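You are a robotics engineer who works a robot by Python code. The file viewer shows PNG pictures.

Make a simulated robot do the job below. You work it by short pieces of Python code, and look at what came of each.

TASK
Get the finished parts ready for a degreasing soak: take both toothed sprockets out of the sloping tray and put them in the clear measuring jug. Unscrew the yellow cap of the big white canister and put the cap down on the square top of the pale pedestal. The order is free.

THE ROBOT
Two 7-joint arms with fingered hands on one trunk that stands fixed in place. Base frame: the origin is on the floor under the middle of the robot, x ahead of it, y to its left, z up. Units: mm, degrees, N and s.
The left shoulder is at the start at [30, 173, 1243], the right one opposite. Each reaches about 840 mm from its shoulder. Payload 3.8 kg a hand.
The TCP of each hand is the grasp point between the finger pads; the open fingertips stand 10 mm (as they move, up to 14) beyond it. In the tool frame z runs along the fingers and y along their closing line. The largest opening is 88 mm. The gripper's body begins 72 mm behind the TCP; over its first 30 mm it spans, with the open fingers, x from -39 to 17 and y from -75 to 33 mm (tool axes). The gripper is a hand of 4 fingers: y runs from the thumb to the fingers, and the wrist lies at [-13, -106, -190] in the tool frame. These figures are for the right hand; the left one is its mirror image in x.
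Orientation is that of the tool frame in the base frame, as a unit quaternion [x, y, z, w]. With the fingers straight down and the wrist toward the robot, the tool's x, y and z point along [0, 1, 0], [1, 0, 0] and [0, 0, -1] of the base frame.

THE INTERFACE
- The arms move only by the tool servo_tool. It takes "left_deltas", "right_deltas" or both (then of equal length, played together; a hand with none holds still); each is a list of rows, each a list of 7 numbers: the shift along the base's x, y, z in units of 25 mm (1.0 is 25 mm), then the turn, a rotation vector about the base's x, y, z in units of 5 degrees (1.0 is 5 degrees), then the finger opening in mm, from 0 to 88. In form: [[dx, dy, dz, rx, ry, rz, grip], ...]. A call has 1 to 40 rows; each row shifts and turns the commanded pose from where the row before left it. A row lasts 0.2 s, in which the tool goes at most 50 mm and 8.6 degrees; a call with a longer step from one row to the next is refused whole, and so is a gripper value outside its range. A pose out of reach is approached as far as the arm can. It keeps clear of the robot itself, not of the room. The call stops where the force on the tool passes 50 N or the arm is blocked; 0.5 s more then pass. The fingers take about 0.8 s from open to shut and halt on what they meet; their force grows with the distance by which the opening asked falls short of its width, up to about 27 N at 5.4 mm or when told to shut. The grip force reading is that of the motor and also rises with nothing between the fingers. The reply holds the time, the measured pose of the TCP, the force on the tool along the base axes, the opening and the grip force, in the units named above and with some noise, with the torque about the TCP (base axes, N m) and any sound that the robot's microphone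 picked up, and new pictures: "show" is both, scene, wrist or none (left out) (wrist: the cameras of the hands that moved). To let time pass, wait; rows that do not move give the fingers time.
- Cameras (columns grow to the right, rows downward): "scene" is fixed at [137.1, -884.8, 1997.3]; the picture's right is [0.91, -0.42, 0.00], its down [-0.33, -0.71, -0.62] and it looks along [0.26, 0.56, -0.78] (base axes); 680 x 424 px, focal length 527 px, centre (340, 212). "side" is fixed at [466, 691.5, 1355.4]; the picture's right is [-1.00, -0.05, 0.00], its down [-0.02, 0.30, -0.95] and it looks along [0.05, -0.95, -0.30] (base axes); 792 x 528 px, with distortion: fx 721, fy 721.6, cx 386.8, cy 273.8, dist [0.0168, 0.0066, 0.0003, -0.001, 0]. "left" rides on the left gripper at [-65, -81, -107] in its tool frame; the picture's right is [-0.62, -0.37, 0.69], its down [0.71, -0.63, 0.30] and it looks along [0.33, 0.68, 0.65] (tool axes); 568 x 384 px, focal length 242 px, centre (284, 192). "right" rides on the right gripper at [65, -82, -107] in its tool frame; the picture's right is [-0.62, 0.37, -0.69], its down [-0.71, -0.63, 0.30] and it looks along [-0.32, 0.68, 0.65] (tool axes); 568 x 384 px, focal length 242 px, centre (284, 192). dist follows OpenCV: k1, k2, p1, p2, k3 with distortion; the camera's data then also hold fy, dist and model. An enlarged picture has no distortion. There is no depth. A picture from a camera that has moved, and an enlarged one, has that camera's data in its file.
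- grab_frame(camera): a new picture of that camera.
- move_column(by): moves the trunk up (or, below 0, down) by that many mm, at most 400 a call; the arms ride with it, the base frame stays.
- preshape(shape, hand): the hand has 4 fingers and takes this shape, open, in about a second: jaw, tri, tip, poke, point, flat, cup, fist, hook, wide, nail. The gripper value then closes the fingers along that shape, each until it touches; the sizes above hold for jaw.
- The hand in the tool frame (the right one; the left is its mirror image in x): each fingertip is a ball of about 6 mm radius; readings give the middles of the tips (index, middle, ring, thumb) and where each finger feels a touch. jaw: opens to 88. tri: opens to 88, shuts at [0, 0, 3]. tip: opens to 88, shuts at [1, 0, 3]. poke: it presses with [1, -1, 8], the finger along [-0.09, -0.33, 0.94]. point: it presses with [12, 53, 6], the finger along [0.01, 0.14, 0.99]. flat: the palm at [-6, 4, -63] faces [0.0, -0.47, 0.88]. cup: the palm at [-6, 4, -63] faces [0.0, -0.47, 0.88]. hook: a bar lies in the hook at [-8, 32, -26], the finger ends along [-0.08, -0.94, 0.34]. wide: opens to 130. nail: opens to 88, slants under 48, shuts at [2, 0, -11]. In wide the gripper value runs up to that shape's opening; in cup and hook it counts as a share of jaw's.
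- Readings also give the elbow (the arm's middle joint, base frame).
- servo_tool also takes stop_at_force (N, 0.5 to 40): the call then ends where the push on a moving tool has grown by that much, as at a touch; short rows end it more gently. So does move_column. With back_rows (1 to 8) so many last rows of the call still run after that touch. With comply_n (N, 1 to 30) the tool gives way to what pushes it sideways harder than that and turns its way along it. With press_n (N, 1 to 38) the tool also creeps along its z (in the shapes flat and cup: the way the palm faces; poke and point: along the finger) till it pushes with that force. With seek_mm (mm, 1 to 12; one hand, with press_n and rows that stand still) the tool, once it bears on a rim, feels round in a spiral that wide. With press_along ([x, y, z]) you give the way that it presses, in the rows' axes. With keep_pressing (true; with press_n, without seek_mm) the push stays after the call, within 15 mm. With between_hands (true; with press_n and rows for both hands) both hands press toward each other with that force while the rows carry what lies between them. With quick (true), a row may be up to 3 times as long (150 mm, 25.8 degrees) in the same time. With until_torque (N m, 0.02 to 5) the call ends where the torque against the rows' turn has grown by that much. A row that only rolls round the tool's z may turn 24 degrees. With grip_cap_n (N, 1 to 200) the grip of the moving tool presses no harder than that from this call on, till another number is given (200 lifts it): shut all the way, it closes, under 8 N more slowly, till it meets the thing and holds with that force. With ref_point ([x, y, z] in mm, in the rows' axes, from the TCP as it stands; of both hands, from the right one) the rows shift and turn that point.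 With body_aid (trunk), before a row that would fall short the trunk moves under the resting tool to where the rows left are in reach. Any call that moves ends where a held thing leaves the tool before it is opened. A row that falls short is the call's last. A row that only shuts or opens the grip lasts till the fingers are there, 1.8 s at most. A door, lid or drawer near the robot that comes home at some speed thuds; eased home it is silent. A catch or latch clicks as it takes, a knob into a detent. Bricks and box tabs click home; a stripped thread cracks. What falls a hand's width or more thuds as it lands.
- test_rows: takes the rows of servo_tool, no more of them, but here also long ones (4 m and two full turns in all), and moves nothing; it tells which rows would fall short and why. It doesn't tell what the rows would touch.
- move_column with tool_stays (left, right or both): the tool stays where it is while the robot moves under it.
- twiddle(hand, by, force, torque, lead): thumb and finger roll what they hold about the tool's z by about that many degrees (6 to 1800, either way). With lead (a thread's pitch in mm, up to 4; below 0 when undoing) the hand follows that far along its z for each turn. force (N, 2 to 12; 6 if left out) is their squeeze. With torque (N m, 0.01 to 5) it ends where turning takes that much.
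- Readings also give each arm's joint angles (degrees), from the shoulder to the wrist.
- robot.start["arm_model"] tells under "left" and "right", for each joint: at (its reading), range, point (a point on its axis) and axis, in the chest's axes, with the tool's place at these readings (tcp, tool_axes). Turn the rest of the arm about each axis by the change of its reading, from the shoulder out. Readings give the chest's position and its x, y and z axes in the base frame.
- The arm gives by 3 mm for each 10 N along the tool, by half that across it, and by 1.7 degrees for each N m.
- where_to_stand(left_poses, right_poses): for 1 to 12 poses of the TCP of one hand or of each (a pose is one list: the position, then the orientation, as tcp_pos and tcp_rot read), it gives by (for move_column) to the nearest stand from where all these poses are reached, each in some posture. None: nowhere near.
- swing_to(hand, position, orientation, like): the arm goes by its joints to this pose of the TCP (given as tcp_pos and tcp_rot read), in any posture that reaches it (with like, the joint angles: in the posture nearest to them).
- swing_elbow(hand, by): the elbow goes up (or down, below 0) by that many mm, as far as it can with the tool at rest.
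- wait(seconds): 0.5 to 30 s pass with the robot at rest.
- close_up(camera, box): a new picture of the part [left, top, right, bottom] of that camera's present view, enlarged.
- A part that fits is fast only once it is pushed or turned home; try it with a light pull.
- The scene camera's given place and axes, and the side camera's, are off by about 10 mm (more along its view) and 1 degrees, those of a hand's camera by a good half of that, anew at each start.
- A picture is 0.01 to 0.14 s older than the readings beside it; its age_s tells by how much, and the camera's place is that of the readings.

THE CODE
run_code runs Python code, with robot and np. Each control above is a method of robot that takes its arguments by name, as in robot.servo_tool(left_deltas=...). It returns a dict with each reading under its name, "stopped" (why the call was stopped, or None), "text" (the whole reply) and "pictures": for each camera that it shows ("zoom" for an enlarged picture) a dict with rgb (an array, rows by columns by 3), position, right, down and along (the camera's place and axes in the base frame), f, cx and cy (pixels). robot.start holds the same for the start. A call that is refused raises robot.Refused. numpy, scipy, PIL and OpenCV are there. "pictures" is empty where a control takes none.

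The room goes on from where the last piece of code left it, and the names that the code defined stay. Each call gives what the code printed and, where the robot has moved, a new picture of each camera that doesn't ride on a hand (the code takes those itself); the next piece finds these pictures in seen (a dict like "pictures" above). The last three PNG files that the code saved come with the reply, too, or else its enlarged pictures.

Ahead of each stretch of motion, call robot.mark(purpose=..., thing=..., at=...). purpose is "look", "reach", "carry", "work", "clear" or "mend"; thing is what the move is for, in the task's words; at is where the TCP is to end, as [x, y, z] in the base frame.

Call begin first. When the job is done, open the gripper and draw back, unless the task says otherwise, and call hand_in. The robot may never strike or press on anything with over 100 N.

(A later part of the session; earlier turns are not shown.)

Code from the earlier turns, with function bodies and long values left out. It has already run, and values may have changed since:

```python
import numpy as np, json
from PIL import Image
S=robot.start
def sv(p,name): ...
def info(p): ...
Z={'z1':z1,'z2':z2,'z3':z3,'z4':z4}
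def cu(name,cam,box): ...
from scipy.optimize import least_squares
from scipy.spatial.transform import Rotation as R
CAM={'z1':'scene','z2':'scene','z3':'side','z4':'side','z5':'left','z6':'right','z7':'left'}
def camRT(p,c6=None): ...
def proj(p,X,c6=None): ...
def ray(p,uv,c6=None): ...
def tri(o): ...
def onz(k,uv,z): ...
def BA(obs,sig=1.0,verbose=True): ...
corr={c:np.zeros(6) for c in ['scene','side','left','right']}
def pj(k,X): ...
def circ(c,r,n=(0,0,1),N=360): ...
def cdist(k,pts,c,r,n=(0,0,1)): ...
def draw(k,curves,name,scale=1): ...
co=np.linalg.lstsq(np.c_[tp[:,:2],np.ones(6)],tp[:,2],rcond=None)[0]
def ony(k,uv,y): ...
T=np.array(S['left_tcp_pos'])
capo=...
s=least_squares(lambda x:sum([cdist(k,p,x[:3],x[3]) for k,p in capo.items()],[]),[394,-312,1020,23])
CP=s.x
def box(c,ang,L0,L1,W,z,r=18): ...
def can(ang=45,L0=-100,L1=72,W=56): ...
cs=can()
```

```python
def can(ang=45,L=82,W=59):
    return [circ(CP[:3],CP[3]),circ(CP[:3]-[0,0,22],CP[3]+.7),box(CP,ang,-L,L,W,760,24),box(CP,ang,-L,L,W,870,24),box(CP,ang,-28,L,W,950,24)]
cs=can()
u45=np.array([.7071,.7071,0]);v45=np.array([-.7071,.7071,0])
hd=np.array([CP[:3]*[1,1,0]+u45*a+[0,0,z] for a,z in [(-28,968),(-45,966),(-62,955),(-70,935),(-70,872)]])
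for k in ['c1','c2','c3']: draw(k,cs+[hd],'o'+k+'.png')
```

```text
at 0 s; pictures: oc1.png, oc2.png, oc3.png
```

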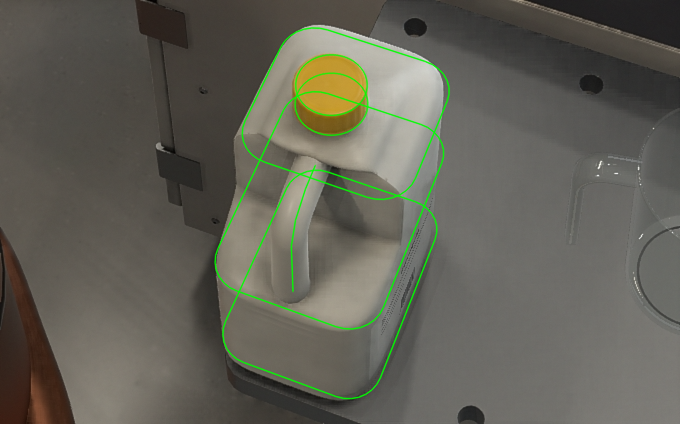

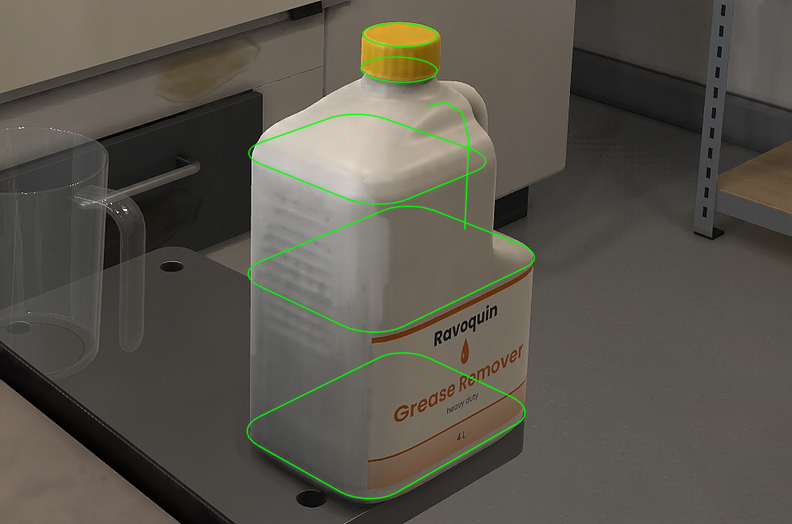

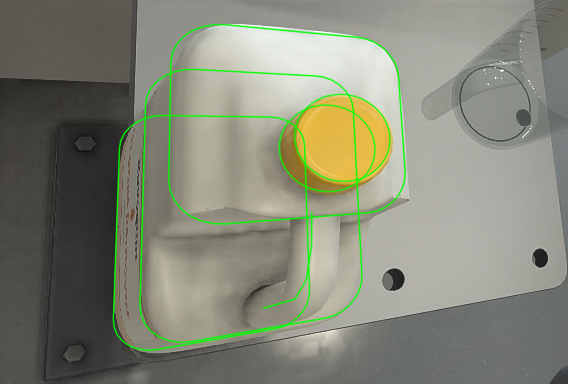

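```python
for k in ['scene','side','left','right']: Z[k]=S['pictures'][k]; CAM[k]=k
def ontray(k,uv,off=0):
    t,d=ray(Z[k],uv,corr[CAM[k]]); s=(co[0]*t[0]+co[1]*t[1]+co[2]+off-t[2])/(d[2]-co[0]*d[0]-co[1]*d[1]); return t+s*d
for uv in [(279,167),(364,32),(641,60),(634,241)]: print('cart',ontray('scene',uv,10).round(0))
print(ontray('side',(88,245),10).round(0),ontray('side',(450,524),10).round(0))
for uv in [(568,100),(557,170),(559,126),(567,82),(602,68),(552,162)]: print('blank',ontray('scene',uv,40).round(0))
for uv in [(255,30),(545,115),(468,403),(145,283)]: print('ped',onz('z1',uv,751).round(0))
AM=S['arm_model']
def fk(side,q,chest=(0.9,-0.5,1243.9),allp=False):
    m=AM[side]; Rm=np.eye(3); t=np.zeros(3); pts=[]
    for i in range(7):
        a=np.array(m['axis'][i]);a/=np.linalg.norm(a); p=np.array(m['point'][i])
        pts.append(Rm@p+t+chest)
        Ri=R.from_rotvec(a*np.radians(q[i]-m['at'][i])).as_matrix()
        t=t+Rm@(p-Ri@p); Rm=Rm@Ri
    pos=Rm@np.array(m['tcp'])+t+chest; Ro=Rm@np.array(m['tool_axes']).T
    return (pos,Ro,np.array(pts)) if allp else (pos,Ro)
for sd in ['left','right']:
    p,Ro,pts=fk(sd,S[sd+'_joint angles'],allp=True); print(p.round(1),Ro.round(3).tolist(),pts.round(0).tolist())
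    for e in [2,10,20,30,40]:
        q=list(S[sd+'_joint angles']);q[3]=e; pts=fk(sd,q,allp=True)[2]; print(e,np.linalg.norm(pts[5]-pts[1]).round(1),end='; ')
    print()
```

```text
cart [410. 139. 904.]
cart [928. 662. 899.]
cart [1573.   17. 1012.]
cart [1045. -512. 1017.]
[1050. -517. 1017.] [433.  97. 910.]
blank [1229.  -53. 1020.]
blank [1022. -265. 1022.]
blank [1135. -131. 1019.]
blank [1282.   16. 1018.]
blank [1411.   19. 1028.]
blank [1030. -235. 1020.]
ped [544. -89. 751.]
ped [ 802. -336.  751.]
ped [ 547. -589.  751.]
ped [ 299. -341.  751.]
[ 542.2   56.2 1191.2] [[0.0, 1.0, 0.0], [1.0, -0.0, -0.004], [-0.004, 0.0, -1.0]] [[31.0, 119.0, 1096.0], [31.0, 173.0, 1244.0], [72.0, 180.0, 1331.0], [198.0, 183.0, 1522.0], [289.0, 146.0, 1496.0], [436.0, 70.0, 1381.0], [478.0, 69.0, 1325.0]]
2 621.0; 10 623.7; 20 622.8; 30 617.2; 40 606.8; 
[ 338.5 -356.4 1261.3] [[0.0, 1.0, 0.001], [1.0, -0.0, -0.001], [-0.001, 0.001, -1.0]] [[31.0, -120.0, 1096.0], [31.0, -174.0, 1244.0], [1.0, -200.0, 1332.0], [-39.0, -280.0, 1543.0], [54.0, -320.0, 1533.0], [232.0, -369.0, 1451.0], [275.0, -369.0, 1395.0]]
2 621.3; 10 623.9; 20 623.0; 30 617.4; 40 607.0;
at 0 s; pictures: none, as the robot has not moved
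```

```python
from scipy.spatial.transform import Slerp
from scipy.interpolate import PchipInterpolator, CubicSpline
R0=np.array([[0,1,0],[1,0,0],[0,0,-1.]])  # columns: tool x,y,z
def ori(yaw,inward=0,roll=0):
    # yaw: azimuth of tool y; inward>0: wrist rises over the TCP; roll>0: tool +x side rises
    return R.from_euler('z',yaw,degrees=True).as_matrix()@R.from_euler('y',inward,degrees=True).as_matrix()@R.from_euler('x',roll,degrees=True).as_matrix()@R0
def frame(y,z):
    z=np.array(z,float);z/=np.linalg.norm(z);y=np.array(y,float);y-=z*(y@z);y/=np.linalg.norm(y);return np.c_[np.cross(y,z),y,z]
ST=dict(S)
def cur(h): return np.array(ST[h+'_tcp_pos'],float),R.from_quat(ST[h+'_tcp_rot']).as_matrix()
def torows(p0,M0,ps,Ms,gs):
    rows=[]
    for p,M,g in zip(ps,Ms,gs):
        rows.append(list((np.array(p)-p0)/25)+list(np.degrees(R.from_matrix(M@M0.T).as_rotvec())/5)+[float(g)]); p0,M0=np.array(p),M
    return [[float(v) for v in r] for r in rows]
def test(h,poses,g=60):
    p0,M0=cur(h); rows=torows(p0,M0,[p for p,M in poses],[M for p,M in poses],[g]*len(poses))
    try: r=robot.test_rows(**{h+'_deltas':rows}); print(r['text']); return r
    except robot.Refused as e: print('refused',e)
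def ik(h,p,M,q0,cz=1243.9,w=0.02,qpref=None):
    lim=np.array(AM[h]['range']); q0=np.array(q0,float); qp=q0 if qpref is None else np.array(qpref)
    def f(q):
        pp,MM=fk(h,q,(0.9,-0.5,cz)); return np.r_[pp-p,np.degrees(R.from_matrix(MM@M.T).as_rotvec())*3,w*(q-qp)]
    s=least_squares(f,np.clip(q0,lim[:,0]+3.01,lim[:,1]-3.01),bounds=(lim[:,0]+3,lim[:,1]-3)); return s.x,np.linalg.norm(s.fun[:6])
CAPG=np.array([CP[0],CP[1],1011.])
print('right on cap'); test('right',[(CAPG+[0,0,40],ori(-50)),(CAPG,ori(-110))]+[(CAPG,ori(a)) for a in range(-90,131,20)])
print('left on cap'); test('left',[(CAPG+[0,0,60],ori(-70)),(CAPG,ori(-130))]+[(CAPG,ori(a)) for a in range(-110,51,20)])
HG=CP[:3]*[1,1,0]-70*u45+[0,0,915]
print('right on handle'); Mh=frame(-v45,u45); test('right',[(HG-60*u45+[0,0,30],Mh),(HG,Mh)])
print('left on handle'); Mh=frame(-u45,-v45+[0,0,-.3]); test('left',[(HG+90*v45+[0,0,30],Mh),(HG,Mh)])
for uv in [(662,400),(640,440),(680,330),(655,480),(700,295)]: print(ony('side',uv,0).round(0))
```

```text
right on cap
every row is in reach
right fingertips at the last pose, as now bent (base frame): [[359.0, -276.0, 1010.0], [369.0, -266.0, 1009.0], [379.0, -257.0, 1012.0], [426.0, -348.0, 1011.0]]
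left on cap
every row is in reach
left fingertips at the last pose, as now bent (base frame): [[430.0, -276.0, 1009.0], [420.0, -266.0, 1008.0], [409.0, -257.0, 1011.0], [363.0, -348.0, 1010.0]]
right on handle
every row is in reach
right fingertips at the last pose, as now bent (base frame): [[380.0, -393.0, 921.0], [382.0, -393.0, 907.0], [380.0, -395.0, 893.0], [310.0, -324.0, 916.0]]
left on handle
every row is in reach
left fingertips at the last pose, as now bent (base frame): [[311.0, -395.0, 910.0], [314.0, -399.0, 923.0], [315.0, -400.0, 937.0], [381.0, -325.0, 915.0]]
[210.   0. 997.]
[228.   0. 950.]
[ 200.    0. 1076.]
[207.   0. 901.]
[ 185.    0. 1114.]
at 0 s; pictures: scene, side
```

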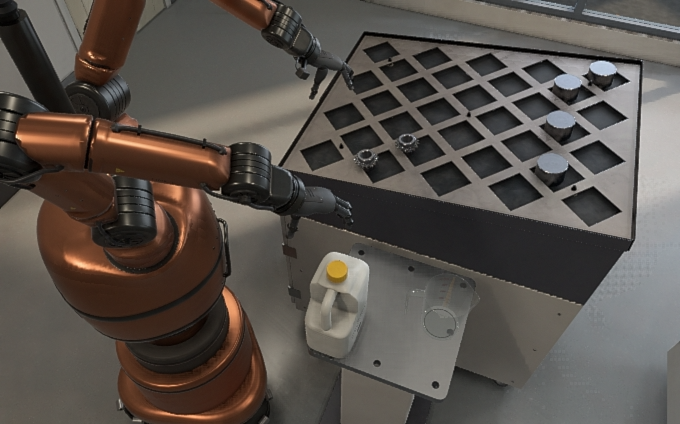

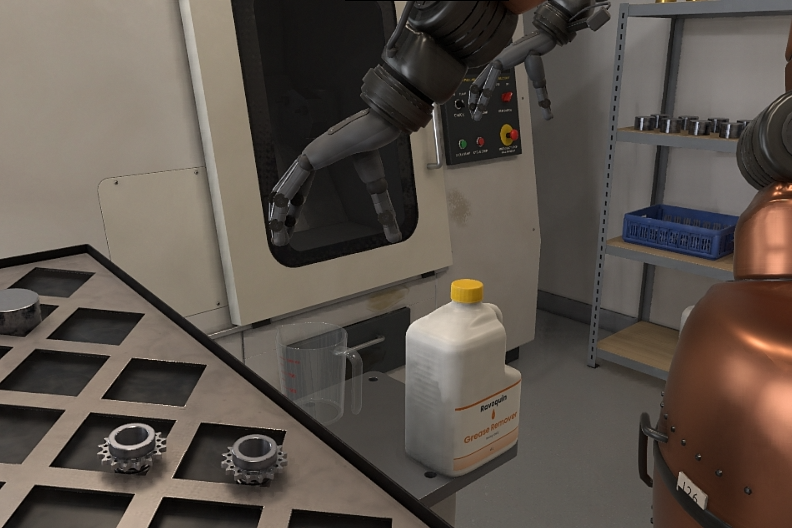

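```python
def interp(poses,step=25,astep=6):
    out=[]
    for (p0,M0),(p1,M1) in zip(poses[:-1],poses[1:]):
        rv=R.from_matrix(M1@M0.T).as_rotvec(); n=int(max(1,np.ceil(np.linalg.norm(p1-p0)/step),np.ceil(np.degrees(np.linalg.norm(rv))/astep)))
        for i in range(1,n+1): out.append((p0+(p1-p0)*i/n,R.from_rotvec(rv*i/n).as_matrix()@M0,i==n))
    return out
def track(h,poses,cz=1243.9,q=None,start=None):
    q=np.array(ST[h+'_joint angles'] if q is None else q)
    for p,M,last in interp([start or cur(h)]+poses):
        q,e=ik(h,p,M,q,cz)
        if last:
            pts=fk(h,q,(0.9,-0.5,cz),True)[2]; print(p.round(0),'q',q.round(0),'err',round(e,1),'elb',pts[3].round(0),'wr',pts[5].round(0))
    return q
print('right cap');track('right',[(CAPG+[0,0,40],ori(-60)),(CAPG,ori(-110))]+[(CAPG,ori(a)) for a in range(-70,131,40)])
print('left cap');track('left',[(CAPG+[0,0,60],ori(-70)),(CAPG,ori(-130))]+[(CAPG,ori(a)) for a in range(-90,51,35)])
print('right handle');Mh=frame(-v45,u45);track('right',[(HG-60*u45+[0,0,30],Mh),(HG,Mh)])
print('left handle');Mh=frame(-u45,-v45+[0,0,-.3]);track('left',[(HG+90*v45+[0,0,30],Mh),(HG,Mh)])
```

```text
right cap
[ 395. -310. 1051.] q [  46.   31.   42.  135. -108.   65.  137.] err 0.0 elb [ 179. -376. 1450.] wr [ 331. -225. 1241.]
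[ 395. -310. 1011.] q [ 37.  47.  38. 115. -83.  85. 166.] err 0.0 elb [ 248. -369. 1385.] wr [ 420. -206. 1201.]
[ 395. -310. 1011.] q [  42.   40.   37.  131. -108.   72.  147.] err 0.0 elb [ 215. -381. 1413.] wr [ 347. -215. 1201.]
[ 395. -310. 1011.] q [  53.   32.   35.  139. -137.   48.  127.] err 0.0 elb [ 166. -397. 1437.] wr [ 297. -268. 1201.]
[ 395. -310. 1011.] q [  66.   30.   38.  133. -161.   15.  105.] err 0.0 elb [ 125. -417. 1438.] wr [ 293. -341. 1201.]
[ 395. -310. 1011.] q [  59.   32.   28.  118. -161.  -22.   72.] err 0.0 elb [ 145. -413. 1431.] wr [ 337. -399. 1201.]
[ 395. -310. 1011.] q [  31.   37.   -2.  101. -161.  -54.   44.] err 0.0 elb [ 218. -365. 1428.] wr [ 408. -416. 1201.]
[ 395. -310. 1011.] q [   5.   48.  -31.   89. -161.  -74.   13.] err 0.0 elb [ 287. -280. 1412.] wr [ 473. -383. 1201.]
left cap
[ 395. -310. 1071.] q [-30.  66.  26.  84. -58.  22.  18.] err 0.0 elb [ 289.   49. 1395.] wr [ 371. -206. 1261.]
[ 395. -310. 1011.] q [-22.  98.  60.  42. -45.  69. -75.] err 0.0 elb [ 313.   14. 1236.] wr [ 473. -237. 1201.]
[ 395. -310. 1011.] q [-19.  81.  40.  75. -54.  30. -18.] err 0.0 elb [ 329.   63. 1310.] wr [ 408. -204. 1201.]
[ 395. -310. 1011.] q [-52.  69.  -6.  86. -44.   4.  36.] err 0.0 elb [ 225.  -31. 1404.] wr [ 345. -216. 1201.]
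[ 395. -310. 1011.] q [-75.  77. -29.  82. -24.  15.  66.] err 0.0 elb [ 132. -100. 1388.] wr [ 300. -262. 1201.]
[ 395. -310. 1011.] q [-79.  87. -35.  64. -12.  46.  89.] err 0.0 elb [ 114. -126. 1339.] wr [ 290. -326. 1201.]
[ 395. -310. 1011.] q [-65. 107. -38.  13.  -5.  93. 111.] err 2.1 elb [ 179. -115. 1222.] wr [ 316. -380. 1201.]
right handle
[ 303. -402.  945.] q [ -63.  -81. -136.  106.   58.   48.  -91.] err 0.0 elb [ -94. -463. 1165.] wr [  94. -462.  932.]
[ 346. -360.  915.] q [ -75.  -81. -144.  107.   74.   49. -106.] err 9.4 elb [ -34. -479. 1156.] wr [ 137. -424.  917.]
left handle
[ 282. -296.  945.] q [  24.  115.   52.  111. -161.   20.  -39.] err 27.5 elb [ 301.  202. 1067.] wr [ 265.  -93. 1035.]
[ 346. -360.  915.] q [   7.  115.   54.   86. -161.    8.  -31.] err 26.5 elb [ 315.  127. 1096.] wr [ 323. -160. 1010.]
at 0 s; pictures: none, as the robot has not moved
```

```python
def ikc(h,p,M,q0,cz=1243.9):
    lim=np.array(AM[h]['range']); mid=lim.mean(1); half=(lim[:,1]-lim[:,0])/2
    def f(q):
        pp,MM=fk(h,q,(0.9,-0.5,cz)); return np.r_[pp-p,np.degrees(R.from_matrix(MM@M.T).as_rotvec())*3,0.5*((q-mid)/half)**3]
    s=least_squares(f,np.clip(q0,lim[:,0]+3.01,lim[:,1]-3.01),bounds=(lim[:,0]+3,lim[:,1]-3),max_nfev=60); return s.x,np.linalg.norm(s.fun[:6])
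def show(h,p,M,cz=1243.9,q=None):
    q=np.array(ST[h+'_joint angles']) if q is None else q
    for pp,MM,last in interp([cur(h),(p,M)],120,30): q,e=ikc(h,pp,MM,q,cz)
    pts=fk(h,q,(0.9,-0.5,cz),True)[2]; print('  q',q.round(0),'err',round(e,1),'elb',pts[3].round(0),'wr',pts[5].round(0)); return q
for cz in [1243.9,1100]:
  for el in [20,35,50]:
    c,s_=np.cos(np.radians(el)),np.sin(np.radians(el))
    print(cz,el,'left thumb-in-gap',end='');show('left',HG,frame(-u45,-v45*c+[0,0,-s_]),cz)
    print(cz,el,'right thumb +v',end='');show('right',HG,frame(-v45,u45*c+[0,0,-s_]),cz)
    print(cz,el,'right thumb -v',end='');show('right',HG,frame(v45,u45*c+[0,0,-s_]),cz)
```

```text
1243.9 20 left thumb-in-gap  q [   7.  115.   54.   87. -161.   10.  -28.] err 19.9 elb [ 316.  124. 1097.] wr [ 319. -164. 1013.]
1243.9 20 right thumb +v  q [  76.   62.    5.  118.  107.   69. -124.] err 0.0 elb [ 109. -488. 1257.] wr [ 142. -414.  968.]
1243.9 20 right thumb -v  q [ -83.  -81. -109.   93.  -38.   74. -169.] err 60.9 elb [  25. -490. 1171.] wr [ 301. -521. 1060.]
1243.9 35 left thumb-in-gap  q [   2.  112.   55.   87. -145.   17.  -30.] err 0.0 elb [ 322.  108. 1117.] wr [ 316. -180. 1034.]
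1243.9 35 right thumb +v  q [  57.   55.  -10.  126.  123.   71. -131.] err 0.0 elb [ 178. -456. 1307.] wr [ 156. -400. 1013.]
1243.9 35 right thumb -v  q [ -86.  -81. -110.   90.  -41.   77. -169.] err 22.1 elb [  42. -489. 1170.] wr [ 318. -524. 1057.]
1243.9 50 left thumb-in-gap  q [-44.  86.  -1.  80. -75. -27. -26.] err 0.0 elb [ 263.  -44. 1308.] wr [ 341. -205. 1069.]
1243.9 50 right thumb +v  q [  30.   55.  -32.  132.  139.   74. -129.] err 0.0 elb [ 265. -377. 1339.] wr [ 178. -378. 1052.]
1243.9 50 right thumb -v  q [ -91.  -76. -115.   89.  -42.   77. -165.] err 0.0 elb [  70. -492. 1195.] wr [ 341. -514. 1068.]
1100 20 left thumb-in-gap  q [   7.  108.   67.  103. -156.   27.  -29.] err 0.0 elb [334. 136. 992.] wr [ 298. -162.  992.]
1100 20 right thumb +v  q [  61.   35.   -7.  137.  110.   73. -113.] err 0.0 elb [ 128. -435. 1267.] wr [ 142. -414.  968.]
1100 20 right thumb -v  q [ -80.  -81.  -92.   94.  -29.   88. -169.] err 11.8 elb [   8. -491. 1037.] wr [ 299. -553. 1004.]
1100 35 left thumb-in-gap  q [-43.  67.   5.  99. -53. -29. -56.] err 0.0 elb [ 255.    5. 1262.] wr [ 316. -180. 1034.]
1100 35 right thumb +v  q [  33.   29.  -32.  141.  119.   69. -114.] err 0.0 elb [ 172. -375. 1312.] wr [ 156. -400. 1013.]
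1100 35 right thumb -v  q [ -82.  -71.  -98.   96.  -28.   84. -166.] err 0.0 elb [  24. -498. 1091.] wr [ 316. -539. 1034.]
1100 50 left thumb-in-gap  q [-46.  66.   2.  89. -95. -22.  -1.] err 0.0 elb [ 243.   -5. 1269.] wr [ 341. -205. 1069.]
1100 50 right thumb +v  q [   0.   32.  -62.  144.  125.   64. -111.] err 2.7 elb [ 218. -294. 1336.] wr [ 179. -382. 1052.]
1100 50 right thumb -v  q [ -86.  -64. -100.   98.  -33.   84. -154.] err 0.0 elb [  48. -497. 1126.] wr [ 341. -514. 1068.]
at 0 s; pictures: none, as the robot has not moved
```

```python
from scipy.spatial.transform import RotationSpline
def path(h,wps,n=None,grip=None,vmax=36,wmax=7.2,start=None,ease=(.2,.25)):
    """wps: [(pos,M)], grip: number or [(fraction,value)]"""
    poses=[start or cur(h)]+[(np.array(p,float),M) for p,M in wps]
    seg=[max(np.linalg.norm(b[0]-a[0])/vmax,np.degrees(R.from_matrix(b[1]@a[1].T).magnitude())/wmax,1e-3) for a,b in zip(poses[:-1],poses[1:])]
    s=np.r_[0,np.cumsum(seg)]; tot=s[-1]; s/=tot
    ps=np.array([p for p,M in poses]); Ms=np.array([M for p,M in poses])
    if len(poses)>2:
        fp=PchipInterpolator(s,ps); fr=Slerp(s,R.from_matrix(Ms))
    else:
        fp=lambda t:ps[0]+np.outer(t,ps[1]-ps[0]); fr=Slerp(s,R.from_matrix(Ms))
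    auto=n is None
    if auto: n=max(2,int(np.ceil(tot/(1-(ease[0]+ease[1])/2))))
    while True:
        tt=(np.arange(n)+.5)/n; v=np.minimum(1,np.minimum(tt/max(ease[0],1e-6),(1-tt)/max(ease[1],1e-6))); t=np.clip(np.cumsum(v)/v.sum(),0,1)
        P_=fp(t); M_=fr(t).as_matrix()
        g=np.full(n,grip) if np.isscalar(grip) else np.interp(t,[a for a,b in grip],[b for a,b in grip])
        rows=torows(poses[0][0],poses[0][1],P_,M_,g); a=np.array(rows)
        if not auto or (np.linalg.norm(a[:,:3],axis=1).max()*25<48 and np.linalg.norm(a[:,3:6],axis=1).max()*5<8.4): break
        n+=1
    path.last=(P_,M_)
    return rows
def rep(r,hs=('left','right')):
    ST.update({k:v for k,v in r.items() if k not in('text','pictures')})
    print('t',r.get('time'),'stopped',r.get('stopped'))
    for h in hs:
        if h+'_tcp_pos' in r:
            M=R.from_quat(r[h+'_tcp_rot']).as_matrix()
            print(' ',h,r[h+'_tcp_pos'],'yaw',round(np.degrees(np.arctan2(M[1,1],M[0,1])),1),'z',M[:,2].round(3),'F',r[h+'_ft_force'],'M',r[h+'_moment'],'w',r[h+'_grip_width'],'gf',r[h+'_finger_force'])
            print('   tips',r[h+'_fingertips'],'q',r[h+'_joint angles'],'elb',r[h+'_elbow'])
    ex={k:v for k,v in r.items() if k not in S and k not in('text','pictures')}
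    if ex: print('  extra',ex)
    return r
el=np.radians(20); MH=frame(-v45,u45*np.cos(el)+[0,0,-np.sin(el)]); HG=CP[:3]*[1,1,0]-67*u45+[0,0,916]
HP=HG-55*MH[:,2]
rr=path('right',[(HP+[-8,-8,110],Slerp([0,1],R.from_matrix([R0,MH]))(.72).as_matrix()),(HP,MH)],n=26,grip=[(0,88),(1,56)])
ll=path('left',[(CAPG+[35,75,105],ori(-100)),(CAPG+[0,0,55],ori(-135))],n=26,grip=[(0,88),(1,70)])
for a in (np.array(rr),np.array(ll)): print((np.linalg.norm(a[:,:3],axis=1)*25).round(0),(np.linalg.norm(a[:,3:6],axis=1)*5).round(1))
print(robot.test_rows(left_deltas=ll,right_deltas=rr)['text'])
```

```text
[ 1.  4.  7. 10. 13. 15. 15. 15. 15. 15. 16. 16. 16. 16. 17. 17. 17. 18.
 19. 19. 17. 14. 11.  8.  5.  2.] [0.4 1.2 1.9 2.7 3.5 4.  4.  4.  4.  4.  4.  4.  4.  4.  4.  4.  4.  4.
 4.  4.  3.4 2.8 2.2 1.6 0.9 0.3]
[ 2.  7. 12. 16. 21. 23. 23. 22. 22. 22. 21. 21. 21. 20. 20. 20. 19. 19.
 19. 19. 16. 13. 10.  7.  4.  1.] [0.6 1.9 3.2 4.5 5.8 6.7 6.7 6.7 6.7 6.7 6.7 6.7 6.7 6.7 6.7 6.7 6.7 6.7
 6.7 6.7 5.7 4.6 3.6 2.6 1.5 0.5]
every row is in reach
left fingertips at the last pose, as now bent (base frame): [[357.0, -341.0, 1064.0], [366.0, -352.0, 1063.0], [376.0, -362.0, 1066.0], [430.0, -275.0, 1065.0]]
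right fingertips at the last pose, as now bent (base frame): [[347.0, -426.0, 939.0], [345.0, -430.0, 926.0], [340.0, -435.0, 913.0], [275.0, -358.0, 935.0]]
at 0 s; pictures: scene, side
```

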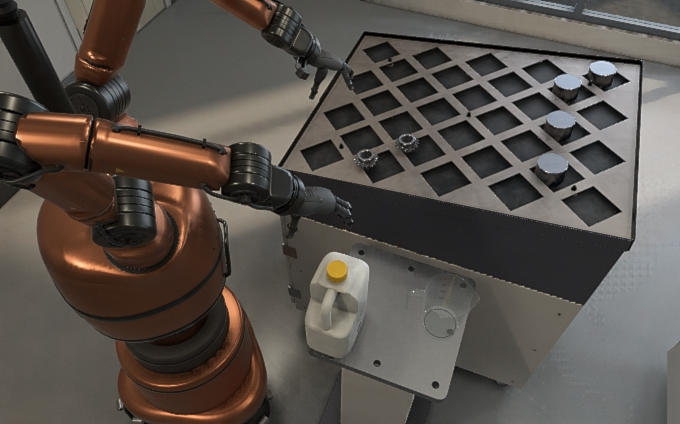

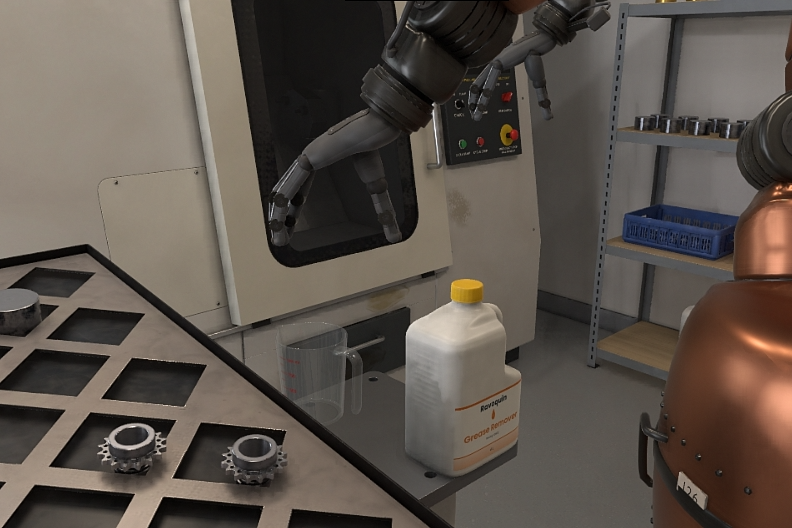

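```python
cu('s1','side',[205,415,337,503]); CAM['s1']='side'
cu('s2','side',[66,405,198,493]); CAM['s2']='side'
cu('s3','left',[310,140,430,245]); CAM['s3']='left'
cu('s4','scene',[335,120,445,188]); CAM['s4']='scene'
cu('s5','right',[60,0,180,60]); CAM['s5']='right'
def crop(k,box,name,sc=3):
    im=Image.fromarray(Z[k]['rgb']).crop(box); im=im.resize((im.width*sc,im.height*sc),Image.BICUBIC); im.save(name)
crop('s1',(170,100,430,440),'a.png',3); crop('s4',(80,150,310,340),'b.png',4); crop('s5',(0,0,568,200),'c.png',2)
```

```text
s1 {'position': [466.0, 691.5, 1355.4], 'right': [-0.9987, -0.0514, 0.0], 'down': [-0.0156, 0.304, -0.9526], 'along': [0.049, -0.9513, -0.3044], 'f': 4301.7, 'cx': 1084.7, 'cy': -839.6, 'age_s': 0.084} (524, 792, 3)
s2 {'position': [466.0, 691.5, 1355.4], 'right': [-0.9987, -0.0514, 0.0], 'down': [-0.0156, 0.304, -0.9526], 'along': [0.049, -0.9513, -0.3044], 'f': 4301.7, 'cx': 1908.5, 'cy': -778.0, 'age_s': 0.084} (524, 792, 3)
s3 {'position': [460.5, -7.6, 1296.9], 'right': [-0.3678, -0.6224, -0.691], 'down': [-0.6295, 0.7136, -0.3076], 'along': [0.6845, 0.3218, -0.6542], 'f': 884.8, 'cx': -30.5, 'cy': 190.2, 'age_s': 0.071} (384, 568, 3)
s4 {'position': [137.1, -884.8, 1997.3], 'right': [0.9096, -0.4154, 0.0], 'down': [-0.3257, -0.7132, -0.6207], 'along': [0.2578, 0.5647, -0.784], 'f': 3260.5, 'cx': 30.9, 'cy': 570.5, 'age_s': 0.068} (424, 680, 3)
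s5 {'position': [256.8, -290.8, 1366.6], 'right': [0.369, -0.6198, 0.6925], 'down': [-0.6289, -0.7151, -0.305], 'along': [0.6843, -0.323, -0.6538], 'f': 1145.2, 'cx': 1060.3, 'cy': 908.8, 'age_s': 0.067} (384, 568, 3)
at 0 s; pictures: a.png, b.png, c.png
```

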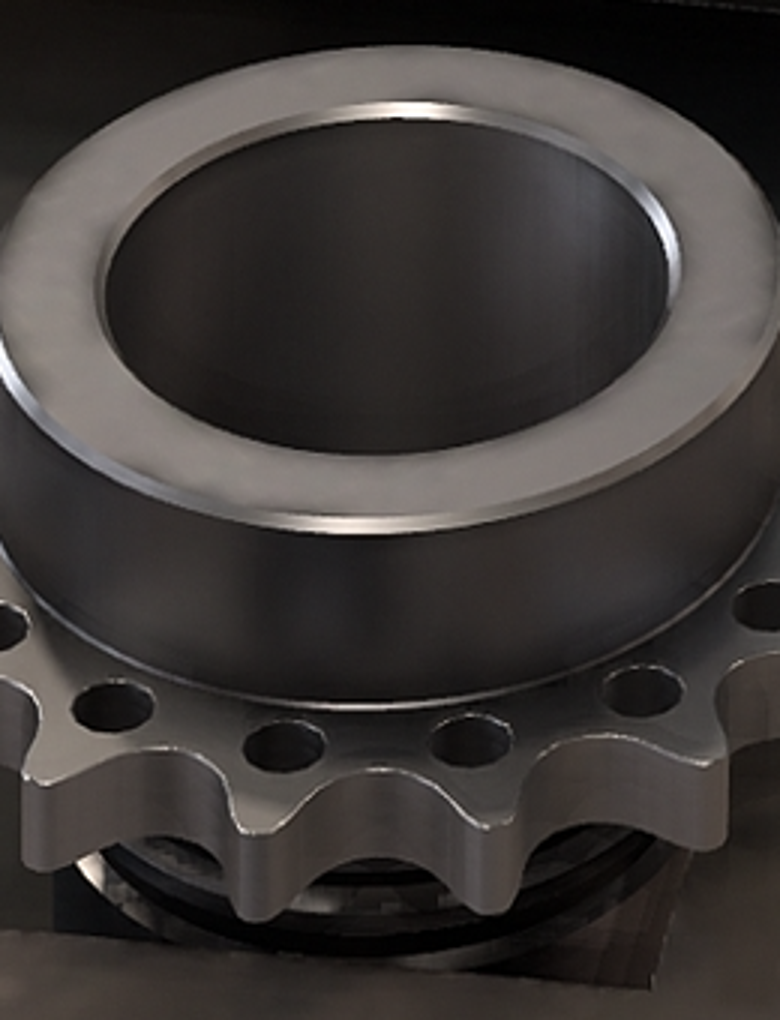

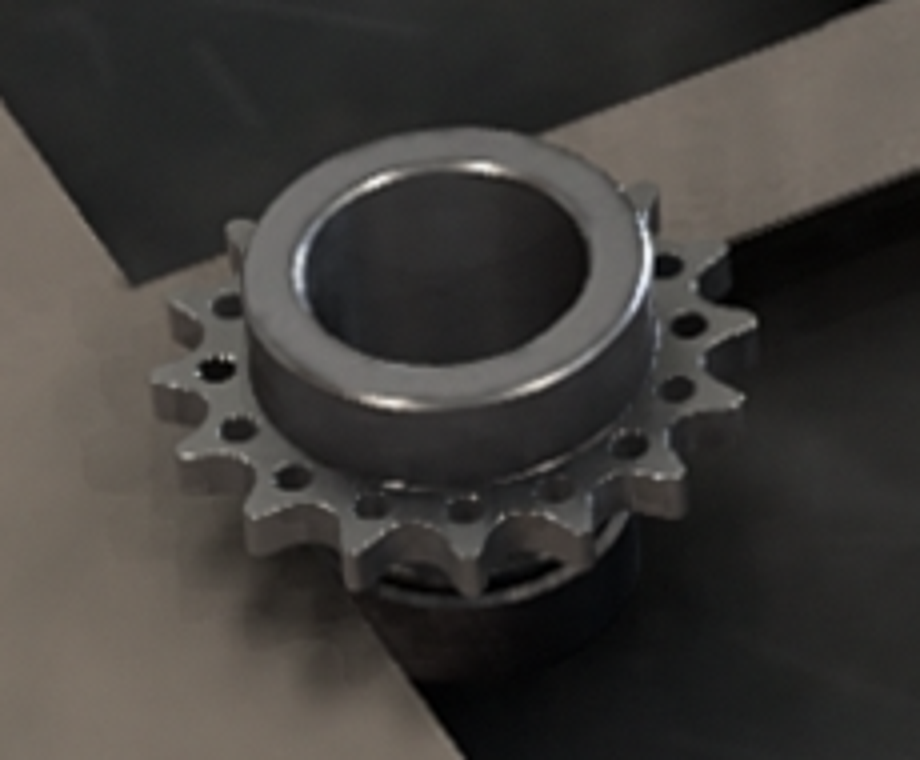

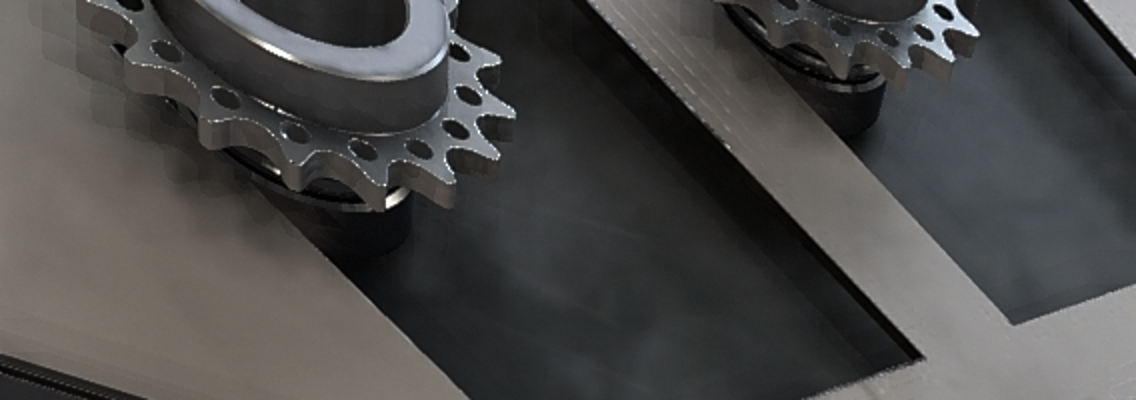

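```python
robot.mark(purpose='reach',thing='yellow cap of the canister (left hand), its handle to hold it (right hand)',at=CAPG.tolist())
rep(robot.preshape(shape='tri',hand='left'),['left'])
rep(robot.preshape(shape='tri',hand='right'),['right'])
rr=path('right',[(HP+[-8,-8,110],Slerp([0,1],R.from_matrix([R0,MH]))(.72).as_matrix()),(HP,MH)],n=24,grip=[(0,88),(1,56)])
ll=path('left',[(CAPG+[35,75,105],ori(-100)),(CAPG+[0,0,50],ori(-135))],n=24,grip=[(0,88),(1,70)])
r=rep(robot.servo_tool(left_deltas=ll,right_deltas=rr,show='wrist'))
print(r['text'])
for k in ['left','right']:
    Z[k+'2']=r['pictures'][k]; CAM[k+'2']=k; sv(r['pictures'][k],k+'2.png')
```

```text
t 0.9 stopped None
  left [541.9, 56.3, 1190.4] yaw -0.2 z [ 0.003 -0.003 -1.   ] F [0.0, 0.9, 0.7] M [0.02, -0.03, 0.01] w 86.3 gf 0.1
   tips [[-7.3, 48.7, 1.9], [7.2, 50.3, 2.8], [21.6, -6.8, -42.4], [0.1, -50.1, 0.9]] q [-29.7, 29.2, -13.0, 103.4, -53.7, 26.6, 57.7] elb [198.0, 185.6, 1521.0]
t 1.8 stopped None
  right [339.2, -355.8, 1259.6] yaw -0.0 z [ 0.001  0.001 -1.   ] F [0.7, -1.4, 0.1] M [-0.01, 0.01, -0.02] w 86.4 gf 0.1
   tips [[6.9, 49.6, 3.0], [-6.9, 49.9, 3.0], [-20.4, -6.5, -43.7], [0.3, -50.3, 1.3]] q [9.9, -18.3, -14.7, 125.3, -7.4, 31.1, -27.5] elb [-38.3, -278.9, 1543.0]
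t 7.2 stopped None
  left [395.8, -309.7, 1060.8] yaw -134.8 z [ 0.001  0.002 -1.   ] F [0.4, -0.2, 0.2] M [-0.03, -0.02, 0.03] w 70.9 gf 0.0
   tips [[-7.2, 40.4, 3.1], [7.8, 41.7, 2.1], [20.6, -5.7, -46.5], [-0.4, -41.8, 3.3]] q [-27.3, 93.6, 54.9, 34.9, -36.0, 76.8, -80.6] elb [304.7, -4.8, 1263.4]
  right [310.2, -394.5, 935.4] yaw -45.0 z [ 0.663  0.664 -0.346] F [-0.5, 0.3, 0.3] M [0.01, 0.02, 0.03] w 58.4 gf 0.1
   tips [[6.9, 33.8, 3.8], [-7.3, 34.8, 3.5], [-21.8, -6.1, -46.7], [0.3, -34.1, 3.3]] q [-53.7, -83.9, -122.4, 117.4, 50.6, 16.0, -97.6] elb [-137.1, -440.9, 1162.8]
  extra {"left joints allow a turn about the tool's z of": [0.0, -180.0], "right joints allow a turn about the tool's z of": [190.0, -130.0]}
time: 7.2
left_tcp_pos: [395.8, -309.7, 1060.8]
left_tcp_rot: [0.925, -0.381, 0.0, -0.001]
left_ft_force: [0.4, -0.2, 0.2]
left_moment: [-0.03, -0.02, 0.03]
left_grip_width: 70.9
left_finger_force: 0.0
left_shape: tri
left_fingertips: [[-7.2, 40.4, 3.1], [7.8, 41.7, 2.1], [20.6, -5.7, -46.5], [-0.4, -41.8, 3.3]]
left_joint angles: [-27.3, 93.6, 54.9, 34.9, -36.0, 76.8, -80.6]
left_elbow: [304.7, -4.8, 1263.4]
right_tcp_pos: [310.2, -394.5, 935.4]
right_tcp_rot: [0.758, 0.314, 0.528, -0.219]
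right_ft_force: [-0.5, 0.3, 0.3]
right_moment: [0.01, 0.02, 0.03]
right_grip_width: 58.4
right_finger_force: 0.1
right_shape: tri
right_fingertips: [[6.9, 33.8, 3.8], [-7.3, 34.8, 3.5], [-21.8, -6.1, -46.7], [0.3, -34.1, 3.3]]
right_joint angles: [-53.7, -83.9, -122.4, 117.4, 50.6, 16.0, -97.6]
right_elbow: [-137.1, -440.9, 1162.8]
left joints allow a turn about the tool's z of: [0.0, -180.0]
right joints allow a turn about the tool's z of: [190.0, -130.0]
trunk travel left (down, up): [-250.0, 340.0]
chest position: [-0.2, -0.2, 1245.0]
chest axes: [[1.0, 0.0, -0.0001], [0.0, 1.0, 0.0002], [0.0001, -0.0002, 1.0]]
at 7 s; pictures: scene, side, left2.png, right2.png
```

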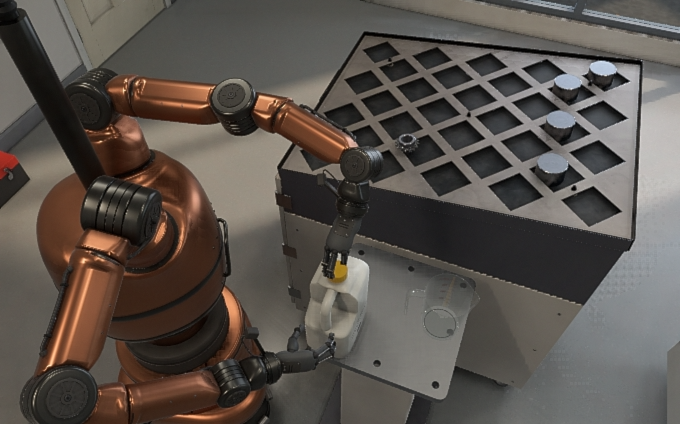

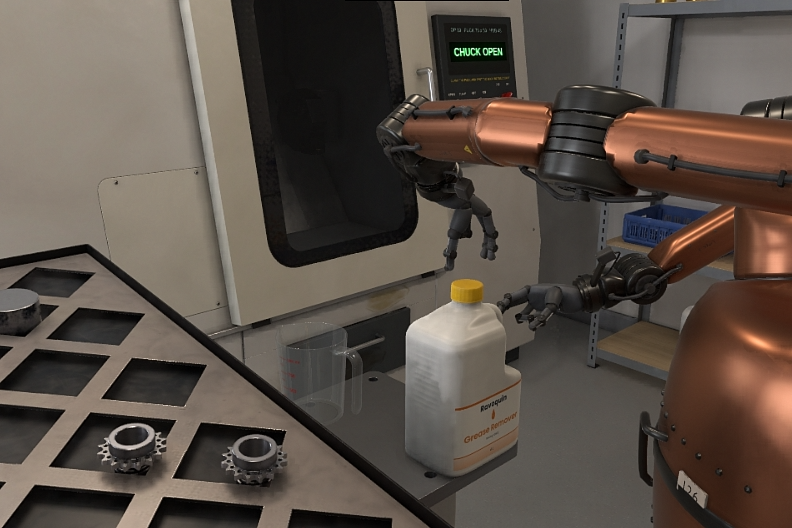

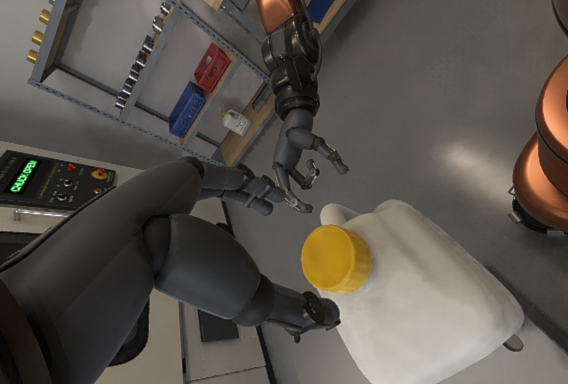

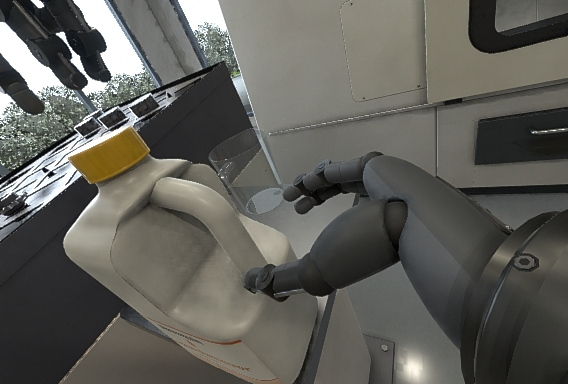

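```python
def tips(h):
    p,M=cur(h); return np.array(ST[h+'_fingertips'])@M.T+p
cu('d1','left',[240,140,400,340]); CAM['d1']='left'
cu('d2','right',[50,110,330,320]); CAM['d2']='right'
cu('d3','side',[430,215,570,345]); CAM['d3']='side'
tp=[t for h in ['left','right'] for t in tips(h)]
cs=[circ(CP[:3],CP[3]),circ(CP[:3]-[0,0,22],CP[3]+.7),hd]+tp
for k in ['d1','d2','d3']: draw(k,cs,'o'+k+'.png',2 if k!='d3' else 1.5)
```

```text
d1 {'position': [406.0, -205.3, 1166.6], 'right': [-0.1798, 0.7002, -0.6909], 'down': [0.9505, -0.0573, -0.3053], 'along': [-0.2534, -0.7117, -0.6553], 'f': 464.5, 'cx': 214.9, 'cy': 99.8, 'age_s': 0.075} (384, 568, 3)
d2 {'position': [199.2, -393.6, 1033.2], 'right': [-0.3506, -0.872, -0.3415], 'down': [-0.4192, 0.4723, -0.7754], 'along': [0.8375, -0.1287, -0.5312], 'f': 442.4, 'cx': 455.9, 'cy': 149.9, 'age_s': 0.07} (384, 568, 3)
d3 {'position': [466.0, 691.5, 1355.4], 'right': [-0.9987, -0.0514, 0.0], 'down': [-0.0156, 0.304, -0.9526], 'along': [0.049, -0.9513, -0.3044], 'f': 2907.3, 'cx': -60.4, 'cy': 236.8, 'age_s': 0.087} (524, 792, 3)
at 7 s; pictures: od1.png, od2.png, od3.png
```

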